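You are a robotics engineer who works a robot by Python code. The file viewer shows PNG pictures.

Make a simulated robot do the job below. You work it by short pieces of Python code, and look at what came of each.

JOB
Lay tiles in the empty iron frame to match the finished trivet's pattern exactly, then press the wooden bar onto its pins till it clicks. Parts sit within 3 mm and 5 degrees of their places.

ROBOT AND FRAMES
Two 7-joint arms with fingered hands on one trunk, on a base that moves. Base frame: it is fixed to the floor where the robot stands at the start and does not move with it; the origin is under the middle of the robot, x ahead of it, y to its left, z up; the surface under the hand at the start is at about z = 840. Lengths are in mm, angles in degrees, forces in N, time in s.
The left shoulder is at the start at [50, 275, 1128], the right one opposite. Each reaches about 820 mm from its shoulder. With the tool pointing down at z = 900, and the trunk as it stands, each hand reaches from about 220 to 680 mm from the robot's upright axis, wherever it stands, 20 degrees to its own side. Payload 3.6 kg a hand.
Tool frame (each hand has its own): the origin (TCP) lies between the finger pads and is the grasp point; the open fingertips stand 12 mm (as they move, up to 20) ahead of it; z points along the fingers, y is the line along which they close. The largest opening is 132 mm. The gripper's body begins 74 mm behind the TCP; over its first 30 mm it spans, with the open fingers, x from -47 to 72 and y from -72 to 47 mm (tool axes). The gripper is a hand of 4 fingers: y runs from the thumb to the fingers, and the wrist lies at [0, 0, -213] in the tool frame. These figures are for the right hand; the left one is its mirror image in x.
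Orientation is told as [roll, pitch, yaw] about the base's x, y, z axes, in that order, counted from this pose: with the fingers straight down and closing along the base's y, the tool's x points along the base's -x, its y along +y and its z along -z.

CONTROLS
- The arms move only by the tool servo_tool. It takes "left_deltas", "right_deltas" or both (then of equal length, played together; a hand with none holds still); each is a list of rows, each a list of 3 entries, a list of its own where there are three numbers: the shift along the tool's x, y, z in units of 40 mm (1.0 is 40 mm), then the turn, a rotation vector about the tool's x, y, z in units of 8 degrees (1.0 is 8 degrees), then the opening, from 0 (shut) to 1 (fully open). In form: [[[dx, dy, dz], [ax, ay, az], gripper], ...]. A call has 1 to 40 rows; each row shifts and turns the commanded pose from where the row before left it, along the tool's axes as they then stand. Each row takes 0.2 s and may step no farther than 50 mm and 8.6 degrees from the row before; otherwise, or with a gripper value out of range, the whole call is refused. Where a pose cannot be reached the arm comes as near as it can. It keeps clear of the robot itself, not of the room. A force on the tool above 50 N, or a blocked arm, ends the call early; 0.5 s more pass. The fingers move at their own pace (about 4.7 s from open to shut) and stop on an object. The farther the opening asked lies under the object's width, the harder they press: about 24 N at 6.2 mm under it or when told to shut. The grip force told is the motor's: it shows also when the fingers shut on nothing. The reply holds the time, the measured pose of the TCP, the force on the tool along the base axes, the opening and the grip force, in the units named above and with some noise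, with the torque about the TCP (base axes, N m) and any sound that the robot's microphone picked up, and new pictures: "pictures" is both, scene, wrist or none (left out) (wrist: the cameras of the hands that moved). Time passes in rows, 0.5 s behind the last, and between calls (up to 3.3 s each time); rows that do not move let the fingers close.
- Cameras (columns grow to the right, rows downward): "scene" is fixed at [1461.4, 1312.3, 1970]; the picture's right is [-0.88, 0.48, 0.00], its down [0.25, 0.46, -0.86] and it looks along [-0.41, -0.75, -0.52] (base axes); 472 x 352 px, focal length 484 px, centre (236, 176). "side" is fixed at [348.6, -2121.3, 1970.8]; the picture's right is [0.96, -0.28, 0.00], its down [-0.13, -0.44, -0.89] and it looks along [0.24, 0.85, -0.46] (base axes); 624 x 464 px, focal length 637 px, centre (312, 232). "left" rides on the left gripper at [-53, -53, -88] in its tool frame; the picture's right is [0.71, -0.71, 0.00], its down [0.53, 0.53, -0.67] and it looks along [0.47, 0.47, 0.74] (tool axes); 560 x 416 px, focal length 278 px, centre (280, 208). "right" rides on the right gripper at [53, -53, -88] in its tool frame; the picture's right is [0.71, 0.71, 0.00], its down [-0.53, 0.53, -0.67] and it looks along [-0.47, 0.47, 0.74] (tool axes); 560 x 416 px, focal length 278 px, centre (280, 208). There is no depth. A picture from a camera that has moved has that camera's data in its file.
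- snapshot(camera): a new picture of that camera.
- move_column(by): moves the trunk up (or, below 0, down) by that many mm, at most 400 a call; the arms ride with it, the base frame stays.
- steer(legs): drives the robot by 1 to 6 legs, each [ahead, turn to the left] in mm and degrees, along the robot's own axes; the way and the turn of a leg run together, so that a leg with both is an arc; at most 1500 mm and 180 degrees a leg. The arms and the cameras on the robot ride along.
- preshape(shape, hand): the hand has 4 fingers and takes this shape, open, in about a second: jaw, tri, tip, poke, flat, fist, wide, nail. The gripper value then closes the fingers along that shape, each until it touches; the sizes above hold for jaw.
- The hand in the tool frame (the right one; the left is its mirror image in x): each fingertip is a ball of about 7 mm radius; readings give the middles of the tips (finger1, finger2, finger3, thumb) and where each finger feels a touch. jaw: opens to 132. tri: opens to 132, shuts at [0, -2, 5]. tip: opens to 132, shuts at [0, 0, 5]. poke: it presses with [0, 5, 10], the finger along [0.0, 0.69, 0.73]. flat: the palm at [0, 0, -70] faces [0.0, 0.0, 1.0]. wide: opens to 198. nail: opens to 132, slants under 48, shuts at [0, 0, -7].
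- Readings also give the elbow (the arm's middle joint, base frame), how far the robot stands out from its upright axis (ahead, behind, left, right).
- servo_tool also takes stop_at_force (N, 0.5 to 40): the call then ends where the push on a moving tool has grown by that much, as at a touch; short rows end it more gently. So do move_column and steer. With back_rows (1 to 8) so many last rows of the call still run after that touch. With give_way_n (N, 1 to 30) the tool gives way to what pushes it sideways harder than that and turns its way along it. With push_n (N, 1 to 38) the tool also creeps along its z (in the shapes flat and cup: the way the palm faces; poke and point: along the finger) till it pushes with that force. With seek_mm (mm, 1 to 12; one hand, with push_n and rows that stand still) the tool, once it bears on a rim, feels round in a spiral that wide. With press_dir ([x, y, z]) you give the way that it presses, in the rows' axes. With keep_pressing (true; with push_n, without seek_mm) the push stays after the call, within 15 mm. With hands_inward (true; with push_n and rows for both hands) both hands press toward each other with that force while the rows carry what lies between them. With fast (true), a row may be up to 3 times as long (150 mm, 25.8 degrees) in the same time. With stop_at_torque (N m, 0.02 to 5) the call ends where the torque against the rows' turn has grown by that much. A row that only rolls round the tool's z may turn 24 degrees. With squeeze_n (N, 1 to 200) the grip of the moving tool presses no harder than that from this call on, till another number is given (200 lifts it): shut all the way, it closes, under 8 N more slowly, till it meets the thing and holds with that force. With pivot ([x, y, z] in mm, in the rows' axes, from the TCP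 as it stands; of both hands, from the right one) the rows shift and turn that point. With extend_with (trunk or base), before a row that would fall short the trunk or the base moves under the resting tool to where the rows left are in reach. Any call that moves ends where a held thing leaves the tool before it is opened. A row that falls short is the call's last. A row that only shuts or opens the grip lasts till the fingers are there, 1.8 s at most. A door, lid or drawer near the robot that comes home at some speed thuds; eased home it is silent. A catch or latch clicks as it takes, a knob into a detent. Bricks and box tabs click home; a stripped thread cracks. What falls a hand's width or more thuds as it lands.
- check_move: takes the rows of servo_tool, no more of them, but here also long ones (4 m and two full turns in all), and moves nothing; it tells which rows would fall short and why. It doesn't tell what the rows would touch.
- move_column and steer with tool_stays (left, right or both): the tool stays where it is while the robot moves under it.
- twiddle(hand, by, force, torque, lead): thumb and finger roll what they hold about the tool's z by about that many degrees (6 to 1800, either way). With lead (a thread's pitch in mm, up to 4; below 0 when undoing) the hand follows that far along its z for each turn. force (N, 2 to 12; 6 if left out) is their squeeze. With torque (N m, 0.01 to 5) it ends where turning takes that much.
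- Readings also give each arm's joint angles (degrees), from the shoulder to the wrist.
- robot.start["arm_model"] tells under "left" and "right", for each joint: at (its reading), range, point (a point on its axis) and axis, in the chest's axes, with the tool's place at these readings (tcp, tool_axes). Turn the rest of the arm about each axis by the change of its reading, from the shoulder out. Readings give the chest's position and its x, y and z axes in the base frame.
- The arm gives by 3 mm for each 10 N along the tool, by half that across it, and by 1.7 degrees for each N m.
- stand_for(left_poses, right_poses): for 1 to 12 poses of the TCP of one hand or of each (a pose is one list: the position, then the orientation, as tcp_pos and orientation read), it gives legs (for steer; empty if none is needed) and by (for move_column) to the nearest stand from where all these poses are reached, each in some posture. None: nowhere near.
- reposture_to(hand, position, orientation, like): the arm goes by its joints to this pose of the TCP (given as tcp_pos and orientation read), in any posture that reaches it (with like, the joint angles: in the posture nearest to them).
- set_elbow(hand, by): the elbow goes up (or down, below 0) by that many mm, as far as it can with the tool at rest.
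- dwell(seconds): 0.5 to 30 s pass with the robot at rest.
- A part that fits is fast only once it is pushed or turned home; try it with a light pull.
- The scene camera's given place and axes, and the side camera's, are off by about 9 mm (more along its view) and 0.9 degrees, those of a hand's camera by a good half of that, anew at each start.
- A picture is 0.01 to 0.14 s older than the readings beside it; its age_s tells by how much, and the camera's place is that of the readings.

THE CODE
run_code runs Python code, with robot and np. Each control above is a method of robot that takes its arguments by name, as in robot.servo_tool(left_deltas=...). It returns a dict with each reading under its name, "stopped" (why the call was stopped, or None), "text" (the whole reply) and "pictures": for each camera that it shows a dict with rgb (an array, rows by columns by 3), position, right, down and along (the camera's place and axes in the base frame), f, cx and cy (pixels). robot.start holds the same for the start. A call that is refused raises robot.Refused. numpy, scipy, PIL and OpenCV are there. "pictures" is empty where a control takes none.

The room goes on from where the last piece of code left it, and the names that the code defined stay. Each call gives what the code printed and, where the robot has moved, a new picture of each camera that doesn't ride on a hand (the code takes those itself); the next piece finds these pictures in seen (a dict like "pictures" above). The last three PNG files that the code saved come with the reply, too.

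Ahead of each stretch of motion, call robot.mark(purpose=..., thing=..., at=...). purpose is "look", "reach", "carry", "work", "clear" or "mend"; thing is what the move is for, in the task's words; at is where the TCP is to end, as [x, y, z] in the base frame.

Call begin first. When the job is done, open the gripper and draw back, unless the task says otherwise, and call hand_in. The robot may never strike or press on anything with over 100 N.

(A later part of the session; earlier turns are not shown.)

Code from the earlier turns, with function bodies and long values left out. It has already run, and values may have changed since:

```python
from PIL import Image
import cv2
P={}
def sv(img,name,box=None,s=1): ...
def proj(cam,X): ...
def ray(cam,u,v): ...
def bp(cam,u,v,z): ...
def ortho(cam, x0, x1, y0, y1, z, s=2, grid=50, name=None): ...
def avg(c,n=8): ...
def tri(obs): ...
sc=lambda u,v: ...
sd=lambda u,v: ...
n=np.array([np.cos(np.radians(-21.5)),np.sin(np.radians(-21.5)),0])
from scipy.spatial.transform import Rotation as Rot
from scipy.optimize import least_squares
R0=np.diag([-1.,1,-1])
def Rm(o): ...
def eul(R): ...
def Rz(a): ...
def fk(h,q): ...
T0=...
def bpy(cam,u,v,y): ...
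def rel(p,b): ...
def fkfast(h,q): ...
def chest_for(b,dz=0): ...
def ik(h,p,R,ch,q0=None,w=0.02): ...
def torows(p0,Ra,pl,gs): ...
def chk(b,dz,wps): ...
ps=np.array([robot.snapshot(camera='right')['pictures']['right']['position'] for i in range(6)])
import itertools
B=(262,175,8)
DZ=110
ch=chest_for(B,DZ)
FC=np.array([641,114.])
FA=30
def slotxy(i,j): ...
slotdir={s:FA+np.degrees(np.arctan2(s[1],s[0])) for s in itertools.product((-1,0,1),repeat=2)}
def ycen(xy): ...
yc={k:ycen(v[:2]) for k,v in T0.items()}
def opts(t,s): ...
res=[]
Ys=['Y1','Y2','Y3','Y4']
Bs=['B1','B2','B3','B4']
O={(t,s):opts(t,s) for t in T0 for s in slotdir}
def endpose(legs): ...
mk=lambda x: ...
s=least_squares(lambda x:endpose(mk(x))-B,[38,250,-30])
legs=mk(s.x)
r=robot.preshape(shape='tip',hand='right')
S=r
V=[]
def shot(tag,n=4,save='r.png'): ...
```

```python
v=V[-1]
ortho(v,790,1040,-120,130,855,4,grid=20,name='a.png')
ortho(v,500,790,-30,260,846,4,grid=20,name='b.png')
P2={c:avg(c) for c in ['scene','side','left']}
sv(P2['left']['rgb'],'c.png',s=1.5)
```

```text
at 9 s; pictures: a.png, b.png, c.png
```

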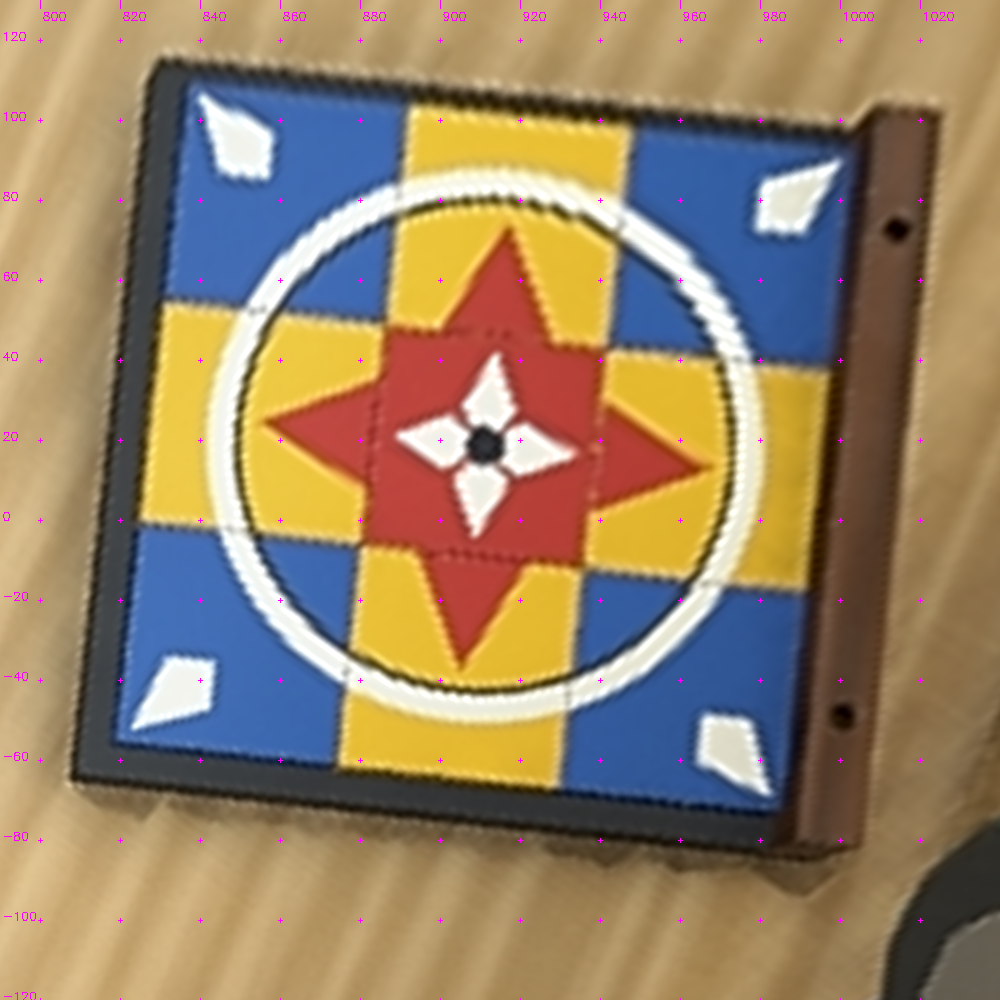

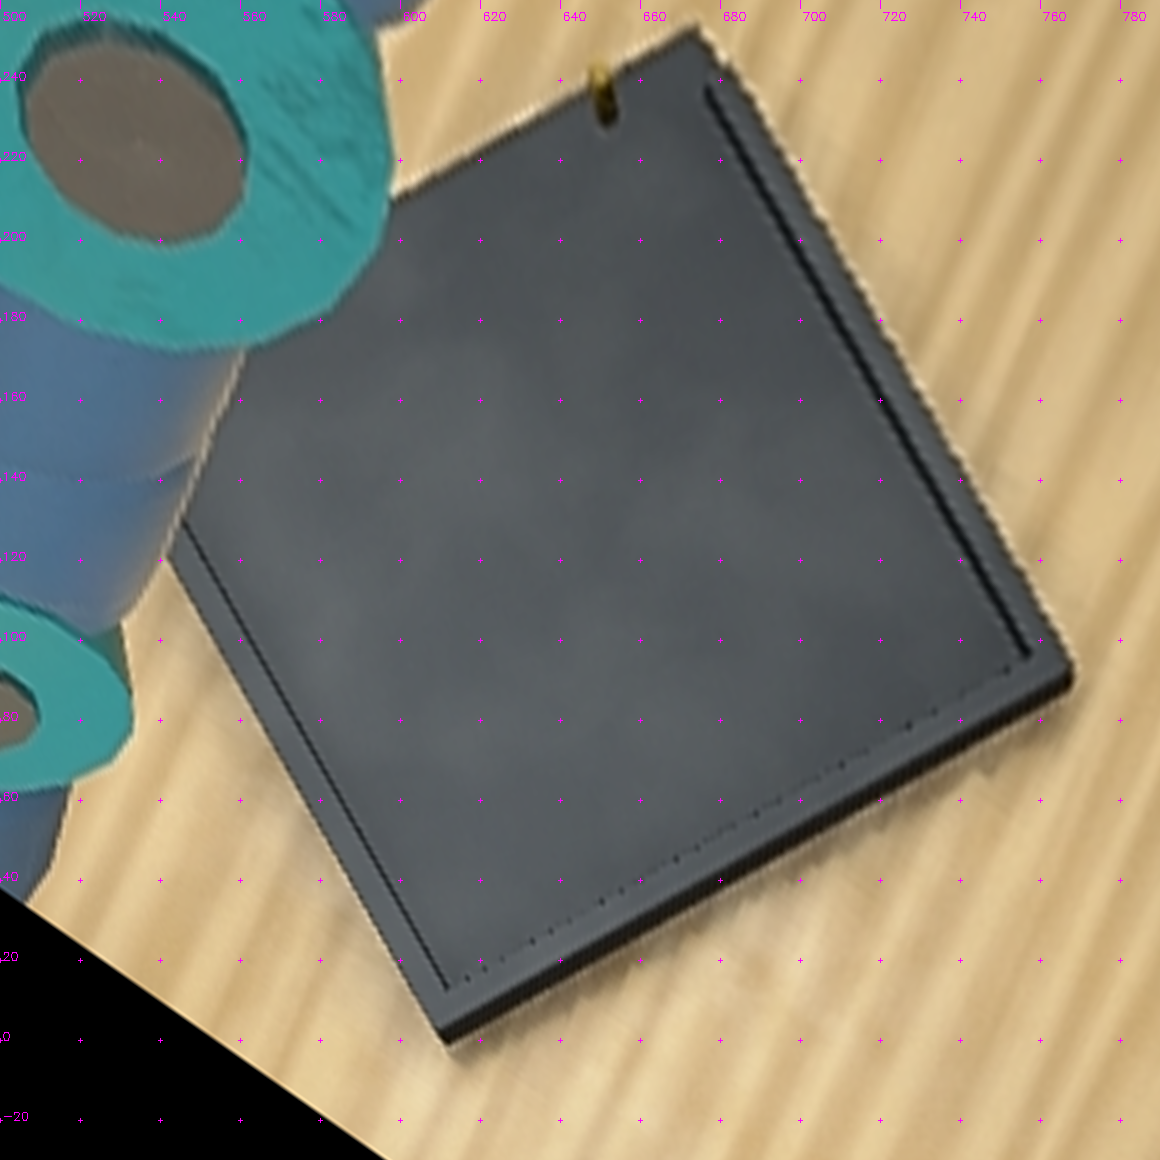

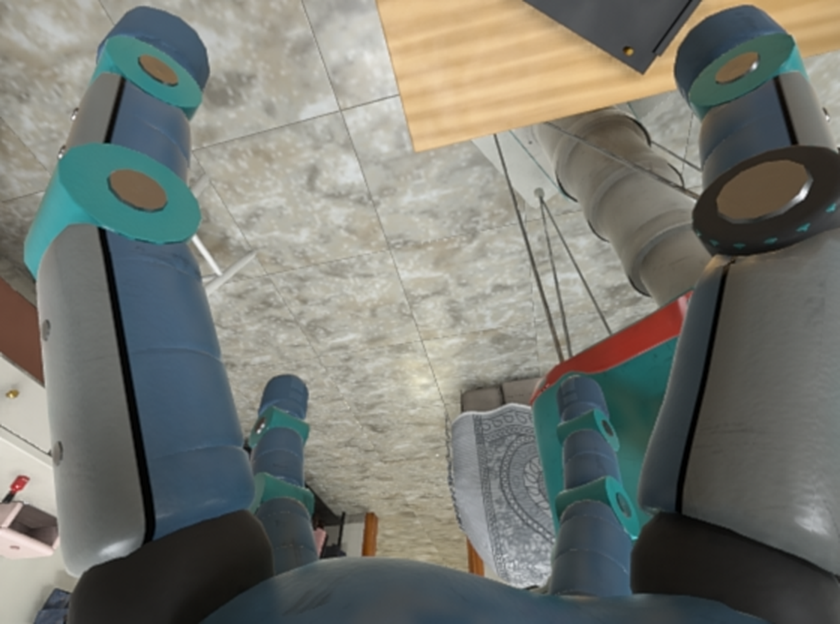

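```python
from scipy.interpolate import CubicSpline, PchipInterpolator
YAW=[10.];GAP=[132.]
def RS(s): return Rot.from_rotvec(np.radians([s[3],s[4],0])).as_matrix()@Rz(s[5])@R0
def state(r=None):
    r=r or S;R=Rm(r['right_orientation'])@R0.T;z=R[:,2]
    ax=np.cross([0,0,1],z);a=np.arcsin(np.linalg.norm(ax));w=ax/(np.linalg.norm(ax)+1e-12)*a
    Q=Rot.from_rotvec(-w).as_matrix()@R;y=np.degrees(np.arctan2(Q[1,0],Q[0,0]));y+=360*round((YAW[0]-y)/360)
    return np.r_[r['right_tcp_pos'],np.degrees(w[:2]),y]
def st(x,y,z,yaw): return np.array([x,y,z,0,0,yaw],float)
def plan(wps,step=36,rstep=8,s0=None):
    W=np.array([state() if s0 is None else s0]+list(wps),float)
    cost=lambda D:np.maximum(np.linalg.norm(D[:,:3],axis=1)/step,np.linalg.norm(D[:,3:],axis=1)/rstep)
    t=np.r_[0,np.cumsum(cost(np.diff(W,axis=0))+1e-6)]
    F=PchipInterpolator(t,W)(np.linspace(0,t[-1],400));c=np.r_[0,np.cumsum(cost(np.diff(F,axis=0))+1e-9)]
    for N in range(1,80):
        w=np.array([min(1,0.45+0.35*i,0.35+0.33*(N-1-i)) for i in range(N)])
        if w.sum()>=c[-1]:break
    u=np.cumsum(w)/w.sum()*c[-1]
    return [np.array([np.interp(x,c,F[:,k]) for k in range(6)]) for x in u]
def brief(r):
    print('t',r['t'],'stop:',r['stopped'],'| pos',r['right_tcp_pos'],r['right_orientation'],'F',r['right_contact_force'],'T',r['right_wrist_torque'],'gap',r['right_finger_gap'],'grip',r['right_grasp_force'],'tips',r['right_fingertips'],'q',r['right_joint angles'],{k:r[k] for k in r if k not in robot.start})
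def play(path,gaps,check=False,**kw):
    global S
    s0=state();rows=torows(s0[:3],RS(s0),[(s[:3],RS(s)) for s in path],[g/132 for g in gaps])
    if check:
        t=robot.check_move(right_deltas=rows)['text']
        if 'would fall short: row' in t: raise RuntimeError(t)
    S=robot.servo_tool(right_deltas=rows,**kw);YAW[0]=path[-1][5];GAP[0]=gaps[-1];brief(S);return S
def go(wps,gap=None,step=36,rstep=8,hold=0,check=False,**kw):
    path=plan(wps,step,rstep);path+=[path[-1]]*hold
    return play(path,[GAP[0] if gap is None else gap]*len(path),check,**kw)
robot.mark(purpose='reach',thing='blue corner tile',at=[507,-367,870])
go([st(572,-315,1000,57)],gap=76,check=True);shot('way1',save='a.png')
go([st(507,-367,910,71)],check=True);shot('preB3',save='b.png');
```

```text
t 11.3 stop: None | pos [573.7, -312.5, 1000.1] [0.0, -0.2, 56.8] F [-0.5, -0.4, 0.1] T [0.03, -0.01, 0.01] gap 75.9 grip 0.1 tips [[95.3, 0.5, -8.2], [0.3, 44.0, 5.4], [-94.5, -0.3, -8.6], [-0.2, -44.5, 4.9]] q [54.2, 128.5, -82.2, 125.8, -75.6, 57.4, 49.9] {"right joints allow a turn about the tool's z of": [120.0, -220.0]}
t 13.5 stop: None | pos [504.8, -369.9, 910.5] [-0.1, 0.3, 71.0] F [0.4, -0.7, 0.3] T [0.01, 0.0, 0.01] gap 75.9 grip 0.2 tips [[95.3, 0.5, -8.2], [0.3, 44.0, 5.4], [-94.5, -0.3, -8.6], [-0.2, -44.5, 4.9]] q [45.0, 126.8, -100.0, 121.7, -81.4, 34.7, 26.3] {"right joints allow a turn about the tool's z of": [140.0, -200.0]}
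at 14 s; pictures: scene, side, a.png, b.png
```

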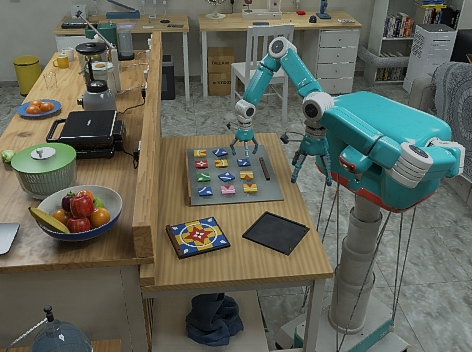

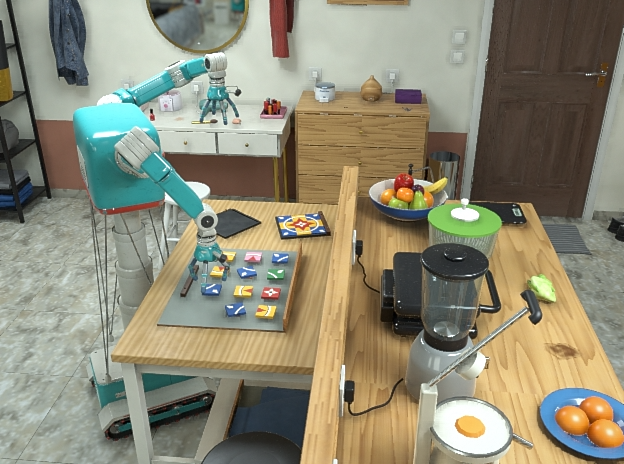

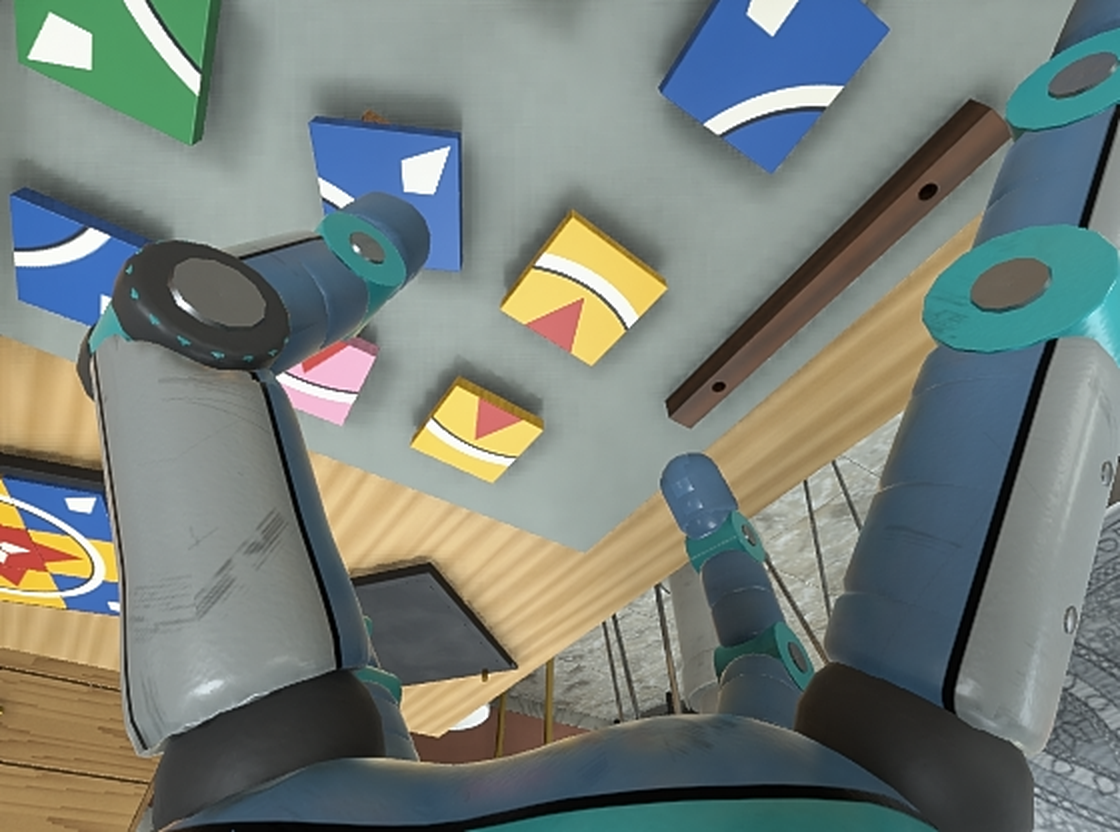

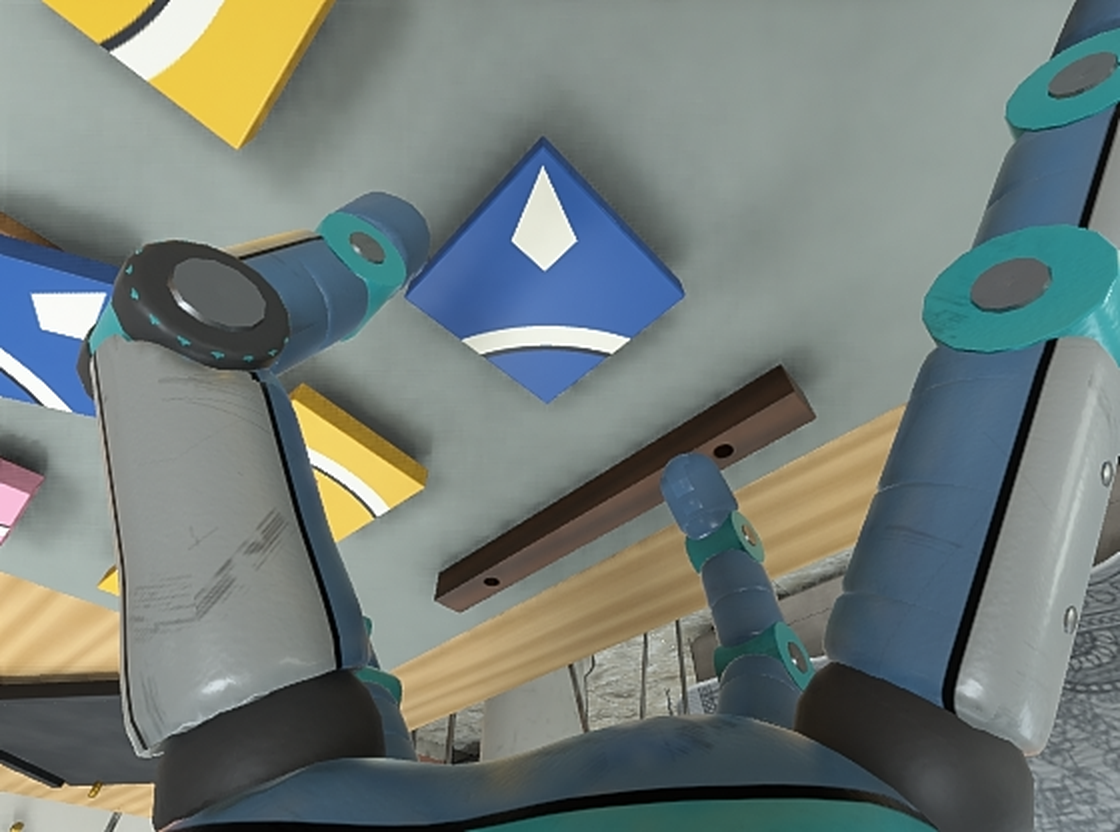

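```python
P['right']['S']={k:v for k,v in robot.start.items() if k!='pictures'};P['right']['tag']='start'
V.insert(0,P['right'])
np.set_printoptions(precision=2)
def camR(c): return np.stack([c['right'],c['down'],c['along']],1)
for v in V:
    R=Rm(v['S']['right_orientation']);print(v['tag'],R.T@(v['position']-v['S']['right_tcp_pos']),Rot.from_matrix(R.T@camR(v)).as_euler('ZXY',degrees=True))
r=robot.snapshot(camera='right');print(r.keys(),{k:x for k,x in r['pictures']['right'].items() if k!='rgb'})
print(S['text'])
for v in V:
    s=v['S'];p,R,_=fk('right',s['right_joint angles']);C=np.array(s['chest axes']).T;print(C@p+s['chest position']-np.array(s['right_tcp_pos']),eul(C@R)-s['right_orientation'])
```

```text
start [ 53.55 -53.4  -85.69] [ 44.99 -41.82   0.02]
stand [ 53.59 -50.87 -86.91] [ 45.1  -41.97  -0.  ]
way1 [ 53.5  -51.46 -88.09] [ 45.05 -41.98   0.06]
preB3 [ 51.18 -51.57 -87.14] [ 44.95 -42.05  -0.01]
dict_keys(['stopped', 'text', 'taken', 'pictures']) {'position': array([ 536.9, -434.6,  998. ]), 'right': array([-0.9 , -0.44,  0.  ]), 'down': array([-0.33,  0.67,  0.67]), 'along': array([-0.29,  0.6 , -0.75]), 'f': 278.1, 'cx': 280.0, 'cy': 208.0, 'age_s': 0.025}
t: 13.5
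left_tcp_pos: [658.3, 316.8, 1219.0]
left_orientation: [0.0, 0.0, 9.7]
left_contact_force: [-0.6, -0.6, -0.5]
left_wrist_torque: [-0.01, -0.01, 0.04]
left_finger_gap: 131.9
left_grasp_force: 0.1
left_shape: jaw
left_fingertips: [[-71.9, 0.5, 4.4], [-0.5, 73.1, 5.5], [73.2, 0.0, 5.5], [-0.7, -73.4, 5.9]]
left_joint angles: [104.0, 35.1, -59.8, 87.5, -72.5, 107.2, -10.9]
left_elbow: [535.5, 560.7, 1339.4]
right_tcp_pos: [504.8, -369.9, 910.5]
right_orientation: [-0.1, 0.3, 71.0]
right_contact_force: [0.4, -0.7, 0.3]
right_wrist_torque: [0.01, 0.0, 0.01]
right_finger_gap: 75.9
right_grasp_force: 0.2
right_shape: tip
right_fingertips: [[95.3, 0.5, -8.2], [0.3, 44.0, 5.4], [-94.5, -0.3, -8.6], [-0.2, -44.5, 4.9]]
right_joint angles: [45.0, 126.8, -100.0, 121.7, -81.4, 34.7, 26.3]
right_elbow: [332.9, -362.5, 1358.3]
right joints allow a turn about the tool's z of: [140.0, -200.0]
trunk travel left (down, up): [-490.0, 185.0]
robot x, y, heading: [262.9, 192.4, 10.1]
stands out: [496.0, 259.0, 384.0, 696.0]
chest position: [262.0, 191.5, 1213.2]
chest axes: [[0.9852, 0.1712, -0.0124], [-0.1712, 0.9852, 0.0001], [0.0122, 0.0021, 0.9999]]
[-0.43 -0.59  1.32] [-0.02  0.08  0.07]
[-0.94  1.84  1.79] [-0.05 -0.03 -0.14]
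[-2.64 -0.08  1.93] [ 0.02 -0.03 -0.02]
[-0.83  0.91  1.78] [-0.02 -0.1   0.03]
at 14 s; pictures: none, as the robot has not moved
```

```python
obs={'B3tip':{0:(440,155),3:(543,166)},'B3base':{2:(774,37),3:(545,271)},'B3far':{0:(550,189),2:(772,173),3:(548,404)},
'h1':{0:(620,107),2:(928,191),3:(723,451)},'h2':{0:(676,275),2:(719,387),3:(491,582)},'Y2':{0:(563,316),2:(582,297)},'Y1':{0:(606,409),2:(478,439)},
'B2':{0:(454,324),2:(450,146)},'tc':{0:(516,609),1:(491,341)},'fc':{0:(695,491),1:(862,70),2:(430,566)}}
def adj(c,m,d=None):
    R=camR(c);u,_,vt=np.linalg.svd(R);R=u@vt
    p=c['position']+R@m[:3];R=R@Rot.from_rotvec(np.radians(m[3:6])).as_matrix()
    if d is not None: p=p+d[:3];R=Rot.from_rotvec(np.radians(d[3:])).as_matrix()@R
    o=dict(c);o.update(position=p,right=R[:,0],down=R[:,1],along=R[:,2],f=c['f']*(1+(m[6] if len(m)>6 else 0)/100));return o
X0=np.array([tri([(V[i],u/2,w/2) for i,(u,w) in o.items()])[0] for o in obs.values()])
def f(x):
    cs=[adj(v,x[:6]) for v in V];X=x[6:].reshape(-1,3)
    return np.concatenate([(proj(cs[i],X[k])-np.array(uv)/2)/0.7 for k,o in enumerate(obs.values()) for i,uv in o.items()]+[x[:3]/4,x[3:6]/0.5])
s=least_squares(f,np.r_[np.zeros(6),X0.ravel()]);print(s.x[:6],np.std(s.fun),np.std(f(np.r_[np.zeros(6),X0.ravel()])),np.sqrt(np.diag(np.linalg.inv(s.jac.T@s.jac)))[:6])
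for k,X in zip(obs,s.x[6:].reshape(-1,3)):print(k,X)
M0=s.x[:6]
a=ortho(adj(V[3],M0),460,560,-420,-320,866,8,grid=10);b=ortho(adj(V[2],M0),500,600,-315,-215,866,8,grid=10);Image.fromarray(np.hstack([a,b])).save('a.png')
```

```text
[-0.55 -0.77 -0.75 -0.06  0.62  0.05] 0.5625942164023696 1.506273590957594 [1.45 3.01 3.21 0.28 0.23 0.14]
B3tip [ 520.92 -395.53  862.25]
B3base [ 508.92 -371.57  862.07]
B3far [ 488.2  -330.17  861.7 ]
h1 [ 423.68 -336.77  861.77]
h2 [ 465.92 -224.3   862.04]
Y2 [ 548.6  -258.75  859.4 ]
Y1 [ 585.19 -166.51  867.96]
B2 [ 613.8  -312.73  859.9 ]
tc [906.92  20.8  854.78]
fc [605.79   2.5  845.39]
at 14 s; pictures: a.png
```

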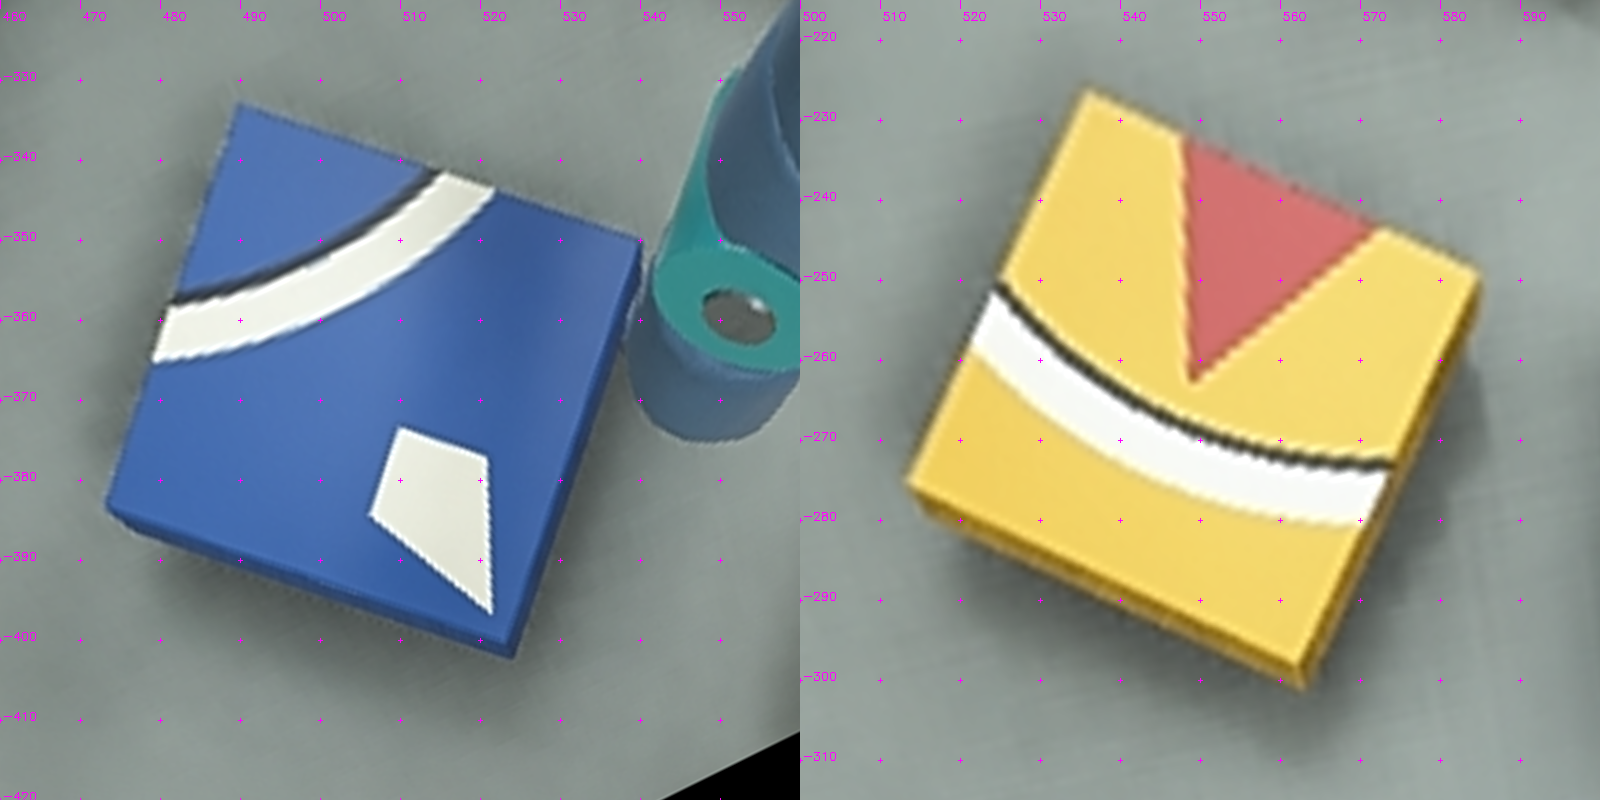

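```python
Rc=Rot.from_euler('ZXY',[45,-42,0],degrees=True).as_matrix()
def toolcam(v,m=np.zeros(6)):
    o=dict(v);o.update(position=np.array([53,-53,-88.]),right=Rc[:,0],down=Rc[:,1],along=Rc[:,2]);return adj(o,m)
def sph(c,X,r,n=60):
    d=np.array(X)-c['position'];L=np.linalg.norm(d);d/=L;a=np.cross(c['down'],d);a/=np.linalg.norm(a);b=np.cross(d,a)
    t=np.linspace(0,2*np.pi,n)[:,None];rr=r*L/np.sqrt(L*L-r*r);return proj(c,np.array(X)+rr*(np.cos(t)*a+np.sin(t)*b))
def crop(v,cu,cv,h,s):
    x0=int(cu-h);y0=int(cv-h);im=Image.fromarray(v['rgb']).crop((x0,y0,x0+2*h,y0+2*h)).resize((int(2*h*s),int(2*h*s)),Image.BICUBIC);return np.array(im),np.array([x0,y0])
def tipfig(m,items):
    ims=[]
    for vi,k in items:
        c=toolcam(V[vi],m);X=V[vi]['S']['right_fingertips'][k];u=proj(c,X);im,o=crop(V[vi],*u,50,4.5)
        cv2.polylines(im,[((sph(c,X,7)-o)*4.5).astype(np.int32)],True,(255,0,0),1);ims.append(im)
    return np.vstack([np.hstack(ims[:3]),np.hstack(ims[3:])])
items=[(0,0),(0,1),(0,2),(0,3),(3,1),(3,3)]
Image.fromarray(tipfig(np.zeros(6),items)).save('a.png')
```

```text
at 14 s; pictures: a.png
```

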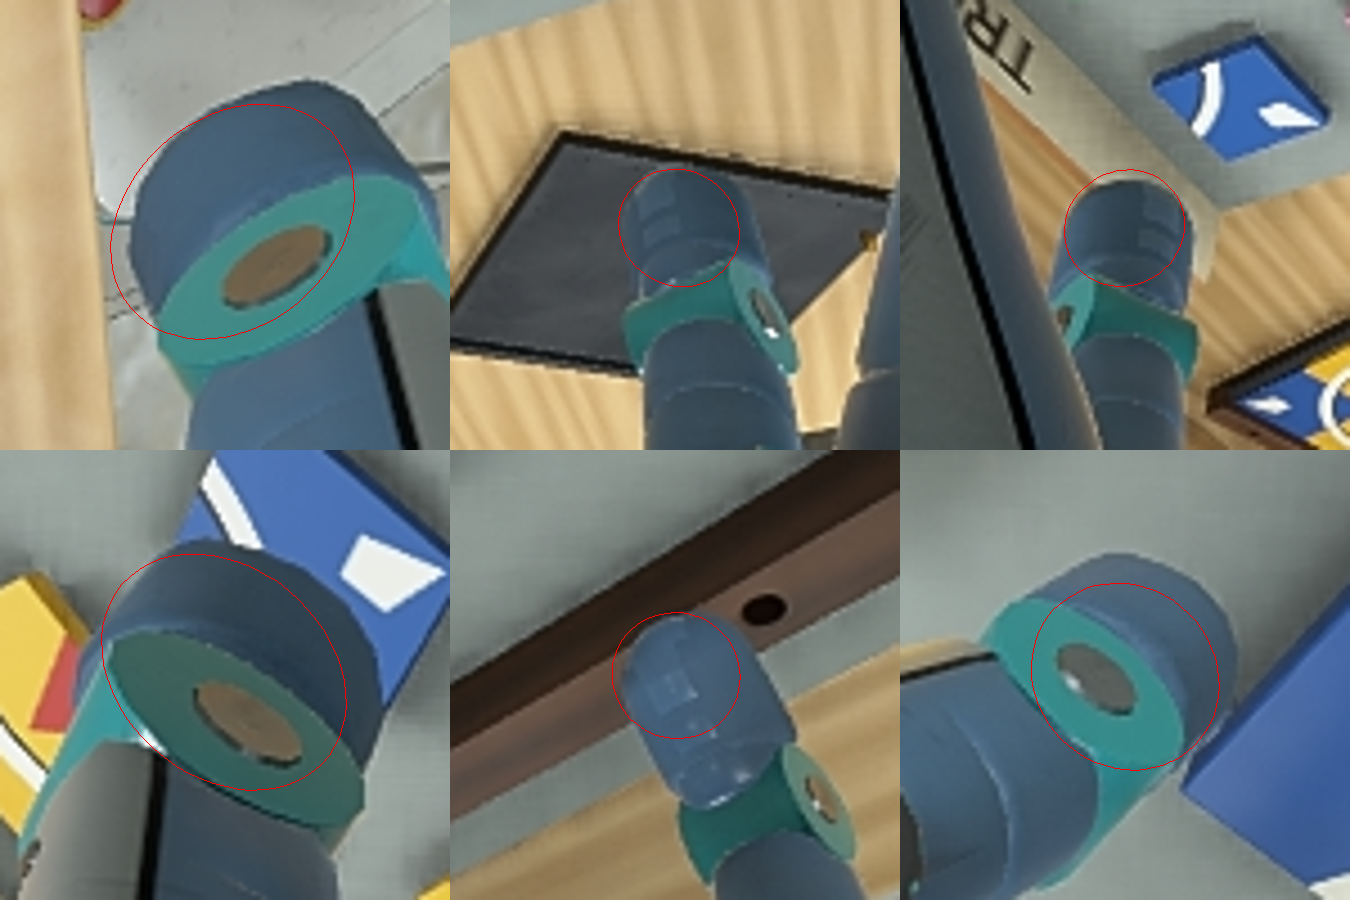

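```python
from scipy.ndimage import map_coordinates, gaussian_filter1d
def handmask(v):
    if 'mask' in v: return v['mask']
    m=np.zeros((832,1120),np.uint8)
    cv2.fillPoly(m,[np.array([(150,832),(130,755),(76,350),(110,300),(128,250),(200,238),(260,250),(292,310),(285,380),(312,450),(372,620),(374,668),(404,680),(420,735),(540,755),(640,718),(720,712),(715,650),(745,620),(790,625),(815,660),(828,650),(833,595),(928,350),(918,300),(948,250),(998,226),(1018,135),(1003,110),(1053,50),(1073,0),(1120,0),(1120,832)])],1)
    c=toolcam(v);T=np.array(v['S']['right_fingertips'])
    for k,e in enumerate([(1,0),(0,1),(-1,0),(0,-1)]):
        e=np.array([*e,0.]);t=T[k];j=t+[0,0,-17]+e*3;kn=e*60+[0,0,-38]
        if k in(0,2) and abs(t[0])>85: j=t+[0,0,-14]-e*6;kn=e*68+[0,0,-42]
        for (A,ra),(Bb,rb) in [((t,8.3),(j,10)),((j,9.5),(kn,9.5))]:
            h=cv2.convexHull((2*np.vstack([sph(c,A,ra),sph(c,Bb,rb)])).astype(np.int32));cv2.fillConvexPoly(m,h,1)
    if v['S']['right_shape']=='jaw': cv2.fillPoly(m,[np.array([(800,700),(865,300),(905,200),(1120,200),(1120,832)])],1)
    v['mask']=cv2.dilate(m,np.ones((7,7),np.uint8))[::2,::2]>0;return v['mask']
# a model is a list of (A,B,n1,n2): edge from A to B, seen if either face normal faces the camera
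G=dict(w=55.,h=8.5,zt=862.,l1=34.,l2=7.5,l3=15.5,l4=8.,ta=1.,tw=14.,rr=69.,pit=55.5,bL=182.,bW=14.,bH=14.,bz=862.,fi=84.,fr=7.,fh=6.,ft=4.,fz=843.,fe=99.,fn=84.,s1=23.,s2=8.,s3=6.5)
UP=np.array([0,0,1.])
def boxedges(a,b,h,top=True):
    E=[]
    for (x0,y0),(x1,y1),nn in [((a,-b),(a,b),(1,0)),((a,b),(-a,b),(0,1)),((-a,b),(-a,-b),(-1,0)),((-a,-b),(a,-b),(0,-1))]:
        nn=(*nn,0);E.append([(x0,y0,0),(x1,y1,0),UP]);E.append([(x0,y0,-h),(x1,y1,-h),nn])
    return E
def poly(pts,z=0): return [[(*pts[i],z),(*pts[i+1],z),UP] for i in range(len(pts)-1)]
def model(name,g):
    k=name[0]
    if k in 'BYRGP':
        a=g['w']/2;E=boxedges(a,a,g['h']);q=np.sqrt(.5)
        if k in 'BG':
            E+=poly([(g['l1']*q,)*2,((g['l3']+g['l4'])*q,(g['l3']-g['l4'])*q),(g['l2']*q,)*2,((g['l3']-g['l4'])*q,(g['l3']+g['l4'])*q),(g['l1']*q,)*2])
            E+=poly([(-g['pit']+g['rr']*np.cos(t),-g['pit']+g['rr']*np.sin(t)) for t in np.radians(np.linspace(27,63,7))])
        elif k in 'YP': E+=poly([(-a,g['tw']),(g['ta'],0),(-a,-g['tw'])])
        else:
            for c_,s_ in[(1,0),(0,1),(-1,0),(0,-1)]: E+=poly([(c_*x-s_*y,s_*x+c_*y) for x,y in[(g['s2'],g['s3']),(g['s1'],0),(g['s2'],-g['s3'])]])
    elif k=='b': E=boxedges(g['bL']/2,g['bW']/2,g['bH'])
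    elif k=='f':
        i=g['fi'];o=i+g['fr'];h=g['fh'];t=-g['ft'];e=g['fe'];m=g['fn'];E=[]
        for s in(1,-1):
            E+=[[(s*i,-i,0),(s*i,m,0),(-s,0,0)],[(s*i,-i,h),(s*i,m,h),(-s,0,0)],[(s*o,-o,h),(s*o,m,h),UP],[(s*o,-o,t),(s*o,e,t),(s,0,0)]]
        E+=[[(-i,-i,0),(i,-i,0),(0,1,0)],[(-i,-i,h),(i,-i,h),(0,1,0)],[(-o,-o,h),(o,-o,h),UP],[(-o,-o,t),(o,-o,t),(0,-1,0)],[(-o,e,0),(o,e,0),UP],[(-o,e,t),(o,e,t),(0,1,0)]]
    return np.array(E,float)
def RO(p): return Rot.from_rotvec(np.radians([p[3],p[4],0])).as_matrix()@Rz(p[5])
def world(name,p,g):
    E=model(name,g)@RO(p).T;E[:,:2]+=p[:3];return E
def objmask(c,name,p,g,d=3):
    m=np.zeros((416,560),np.uint8);X=world(name,p,g)[:,:2].reshape(-1,3)
    if ((X-c['position'])@c['along']).min()>5: cv2.fillConvexPoly(m,cv2.convexHull(proj(c,X).astype(np.int32)),1)
    return cv2.dilate(m,np.ones((2*d+1,2*d+1),np.uint8))>0
def find(v,c,E,rad,occ=None,sp=4,thr=5):
    img=v['rgb'].astype(float);mask=handmask(v);out=[]
    if occ is not None: mask=mask|occ
    vis=[(c['position']-(A+Bb)/2)@nn>0 for A,Bb,nn in E]
    for ei,(A,Bb,nn) in enumerate(E):
        if not vis[ei]: continue
        L=np.linalg.norm(Bb-A);mg=min(2/L,0.2);ts=np.linspace(mg,1-mg,max(3,int(L)));X=A+ts[:,None]*(Bb-A);X=X[(X-c['position'])@c['along']>30]
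        if len(X)<2: continue
        U=proj(c,X);d=U[-1]-U[0];ln=np.linalg.norm(d);d/=ln;nv=np.array([-d[1],d[0]])
        _,ix=np.unique(((U-U[0])@d/sp).astype(int),return_index=True);U=U[ix];X=X[ix]
        # distance to parallel visible edges
        sep=np.full(len(U),99.);dd=(Bb-A)/L
        for ej,(A2,B2,_) in enumerate(E):
            if ej!=ei and vis[ej] and L>30 and abs(dd@(B2-A2))/np.linalg.norm(B2-A2)>0.9999 and np.linalg.norm(B2-A2)>30:
                off=(A2-A)-dd*((A2-A)@dd)
                if np.linalg.norm(off)<20: sep=np.minimum(sep,abs((proj(c,X+off)-U)@nv))
        for u,se in zip(U,sep):
            if se<3: continue
            r=min(rad,se*0.5);ss=np.arange(-r-1,r+1.01,0.25);Q=u+ss[:,None]*nv
            if Q.min()<2 or Q[:,0].max()>557 or Q[:,1].max()>413 or mask[Q[:,1].astype(int),Q[:,0].astype(int)].any(): continue
            QQ=(Q[None]+np.array([-1,0,1])[:,None,None]*d)-0.5
            pr=np.stack([map_coordinates(img[...,k],[QQ[...,1],QQ[...,0]],order=1).mean(0) for k in range(3)],1)
            gr=np.linalg.norm(gaussian_filter1d(pr,2,axis=0,order=1,mode='nearest'),axis=1)*4
            j=np.argmax(gr[3:-3])+3
            if gr[j]<thr or gr[j]<gr[j-1] or gr[j]<gr[j+1]: continue
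            dj=0.5*(gr[j-1]-gr[j+1])/(gr[j-1]-2*gr[j]+gr[j+1]-1e-9);out.append((ei,*(u+(ss[j]+dj*0.25)*nv)))
    return np.array(out).reshape(-1,3)
def resid(c,E,ob):
    R=camR(c);A=(E[:,0]-c['position'])@R;Bb=(E[:,1]-c['position'])@R;l=np.cross(A,Bb);l/=np.linalg.norm(l[:,:2],axis=1)[:,None];l=l[ob[:,0].astype(int)]
    return l[:,0]*(ob[:,1]-c['cx'])+l[:,1]*(ob[:,2]-c['cy'])+l[:,2]*c['f']
def draw(v,c,Es,obs_=(),name='a.png',s=2.5,box=None):
    im=np.array(Image.fromarray(v['rgb']).resize((int(560*s),int(416*s)),Image.BICUBIC))
    for E in Es:
        for A,Bb,nn in E:
            if (c['position']-(A+Bb)/2)@nn<=0: continue
            X=A+np.linspace(0,1,30)[:,None]*(Bb-A);X=X[(X-c['position'])@c['along']>20]
            if len(X)>1: cv2.polylines(im,[((proj(c,X[[0,-1]])*s-0.5)*16).astype(np.int32)],False,(255,0,255),1,cv2.LINE_AA,4)
    for ob in obs_:
        for e,u,w in ob: cv2.circle(im,(int(u*s),int(w*s)),1,(0,255,0),-1)
    if box: im=im[int(box[1]*s):int(box[3]*s),int(box[0]*s):int(box[2]*s)]
    if name: Image.fromarray(im).save(name)
    return im
OB={k:np.array([x-1,y+3,0,0,0,a-(45 if k[0]=='B' else 0)],float) for k,(x,y,a) in T0.items()}
for k in OB: OB[k][:2]+=(OB[k][:2]-[392,-422])*6/361-[2,1]
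OB['G']=st(724,-329,0,-18);OB['P']=st(677,-194,0,72);OB['bar']=st(444.8,-280.5,0,69.4);OB['frame']=st(641,122,0,29)
def zof(k,g): return g['bz'] if k=='bar' else g['fz'] if k=='frame' else g['zt']
def full(k,g=None,p=None):
    p=(OB[k] if p is None else p).copy();p[2]=zof(k,g or G);return p
for i,nm in [(0,'a'),(1,'b'),(2,'c')]: draw(V[i],adj(V[i],M0),[world(k,full(k),G) for k in OB],name=nm+'.png',s=2)
```

```text
at 14 s; pictures: a.png, b.png, c.png
```

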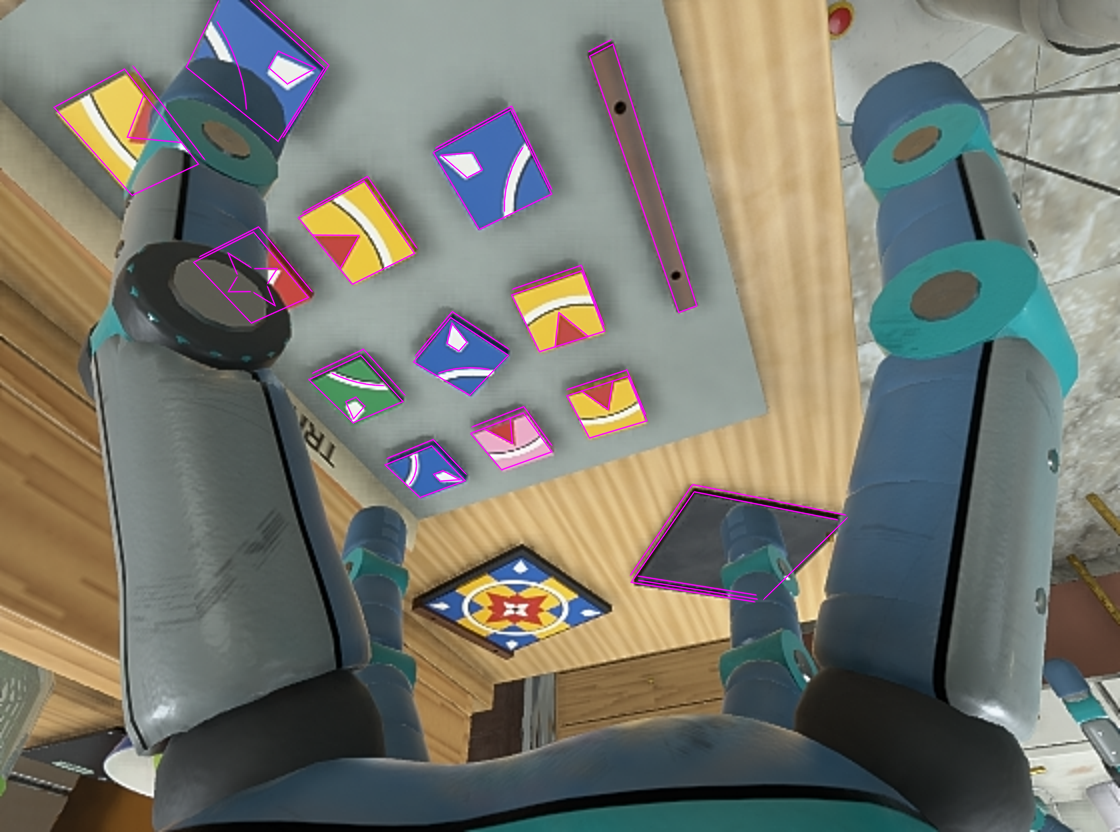

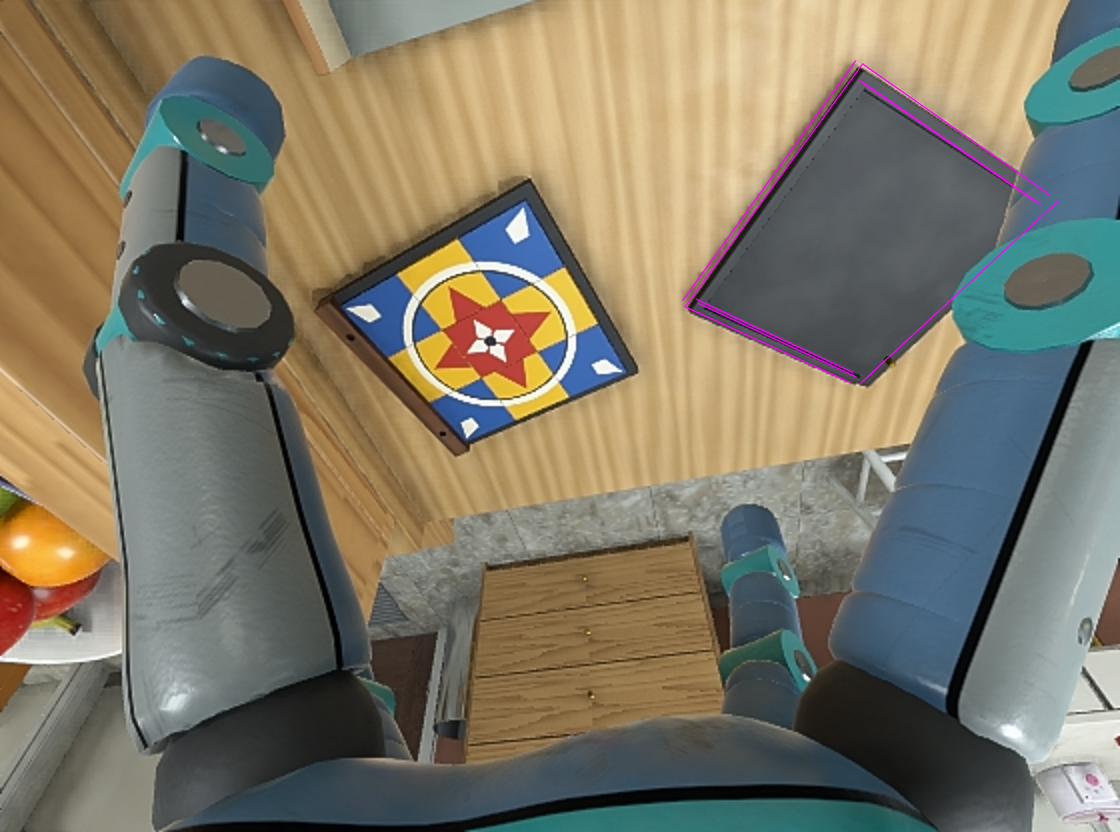

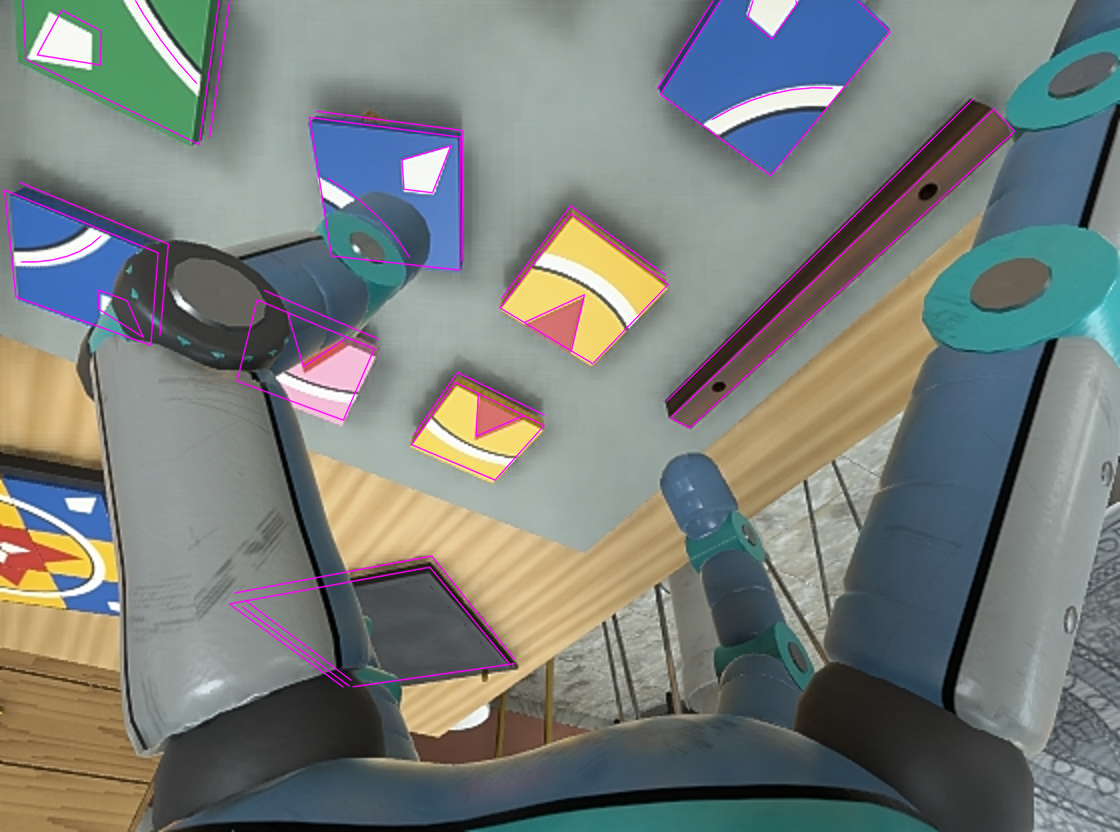

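```python
import time
from scipy.sparse import lil_matrix
G['rr']=70.;OB['frame'][:2]=[639,125];OB['G'][:2]+=[2,0]
for v in V: v['d']=np.zeros(6)
V[0]['obj']=['Y1','Y2','Y3','Y4','B1','B2','B3','B4','R','G','P','bar'];V[1]['obj']=['frame'];V[2]['obj']=['Y1','Y2','B1','B2','B3','G','P','bar'];V[3]['obj']=['B3','Y3','B2','Y2','bar','P']
M=np.r_[M0,0.];G0=dict(G)
def cam(v): return adj(v,M,v.get('d'))
def BA(vs,gk,rads=(4,2.5,2),sp=0.6,sr=0.06):
    global M
    names=sorted({k for v in vs for k in v['obj']})
    for rad in rads:
        D=[(i,k,find(v,cam(v),world(k,full(k),G),rad,occ=v.get('occ'))) for i,v in enumerate(vs) for k in v['obj']];D=[d for d in D if len(d[2])]
        x0=np.r_[M,[G[k] for k in gk],np.concatenate([OB[k][[0,1,5]] for k in names]),np.concatenate([v['d'] for v in vs])];n1=7+len(gk);n2=n1+3*len(names)
        def un(x):
            g=dict(G);g.update(zip(gk,x[7:n1]));o={k:st(p[0],p[1],0,p[2]) for k,p in zip(names,x[n1:n2].reshape(-1,3))};return x[:7],g,o,x[n2:].reshape(-1,6)
        def f(x):
            m,g,o,d=un(x);cs=[adj(v,m,dd) for v,dd in zip(vs,d)];E={k:world(k,full(k,g,o[k]),g) for k in names}
            r=np.concatenate([resid(cs[i],E[k],ob) for i,k,ob in D])/0.4;r=np.sign(r)*np.sqrt(np.log1p(r*r))*0.6
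            return np.r_[r,m[:3]/2,m[3:6]/0.5,m[6]/0.3,(d/np.r_[[sp]*3,[sr]*3]).ravel(),(x[7:n2]-x0[7:n2])/3]
        s=least_squares(f,x0,x_scale='jac',max_nfev=12);M,g,o,d=un(s.x);G.update(g);OB.update(o)
        for v,dd in zip(vs,d):v['d']=dd
    sd_=np.sqrt(np.diag(np.linalg.inv(s.jac.T@s.jac)))
    print('M',M,'+-',sd_[:7]);print({k:(round(G[k],2),round(e,2)) for k,e in zip(gk,sd_[7:n1])})
    for i,v in enumerate(vs):print(v['tag'],v['d'],'med',np.median(abs(np.concatenate([resid(cam(v),world(k,full(k),G),ob) for j,k,ob in D if j==i]))).round(2))
    print({k:OB[k][[0,1,5]] for k in names});return D
t=time.time();D=BA(V,['w','h','zt','l1','l2','l3','l4','ta','tw','rr','bL','bW','bH','bz']);print(time.time()-t)
for i,nm in [(3,'a'),(2,'b')]: draw(V[i],cam(V[i]),[world(k,full(k),G) for k in V[i]['obj']+['frame']],[ob for j,k,ob in D if j==i],name=nm+'.png',s=2.5)
```

```text
M [-0.26 -1.93  1.62  0.15  0.45  0.31 -0.04] +- [0.78 0.81 0.88 0.08 0.15 0.17 0.22]
{'w': (np.float64(54.48), np.float64(0.18)), 'h': (np.float64(8.49), np.float64(0.12)), 'zt': (np.float64(860.64), np.float64(1.06)), 'l1': (np.float64(34.53), np.float64(0.3)), 'l2': (np.float64(7.65), np.float64(0.27)), 'l3': (np.float64(16.06), np.float64(0.22)), 'l4': (np.float64(8.43), np.float64(0.13)), 'ta': (np.float64(1.47), np.float64(0.56)), 'tw': (np.float64(13.93), np.float64(0.28)), 'rr': (np.float64(69.37), np.float64(0.09)), 'bL': (np.float64(181.45), np.float64(0.66)), 'bW': (np.float64(15.88), np.float64(0.11)), 'bH': (np.float64(14.49), np.float64(0.13)), 'bz': (np.float64(859.52), np.float64(1.03))}
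start [ 0.04  0.02  0.4   0.01 -0.02  0.01] med 0.13
stand [-0.   -0.   -0.23 -0.03 -0.01  0.  ] med 0.14
way1 [-0.21 -0.19 -0.68 -0.02  0.02  0.01] med 0.07
preB3 [ 0.2   0.19  0.28  0.    0.02 -0.02] med 0.07
{'B1': array([ 764.59, -227.29,   71.98]), 'B2': array([ 634.54, -288.32, -174.32]), 'B3': array([ 505.96, -364.76, -109.06]), 'B4': array([ 559.67, -497.17,   91.21]), 'G': array([ 725.33, -329.32,  -18.22]), 'P': array([ 676.27, -193.27,   70.03]), 'R': array([ 684.37, -437.53,  -21.89]), 'Y1': array([ 586.89, -163.17,   65.99]), 'Y2': array([ 548.61, -261.62, -114.99]), 'Y3': array([ 602.9 , -403.46,  160.99]), 'Y4': array([ 647.2 , -534.83,  -24.  ]), 'bar': array([ 445.24, -280.55,   68.97]), 'frame': array([640.13, 124.98,  29.66])}
7.056483745574951
at 14 s; pictures: a.png, b.png
```

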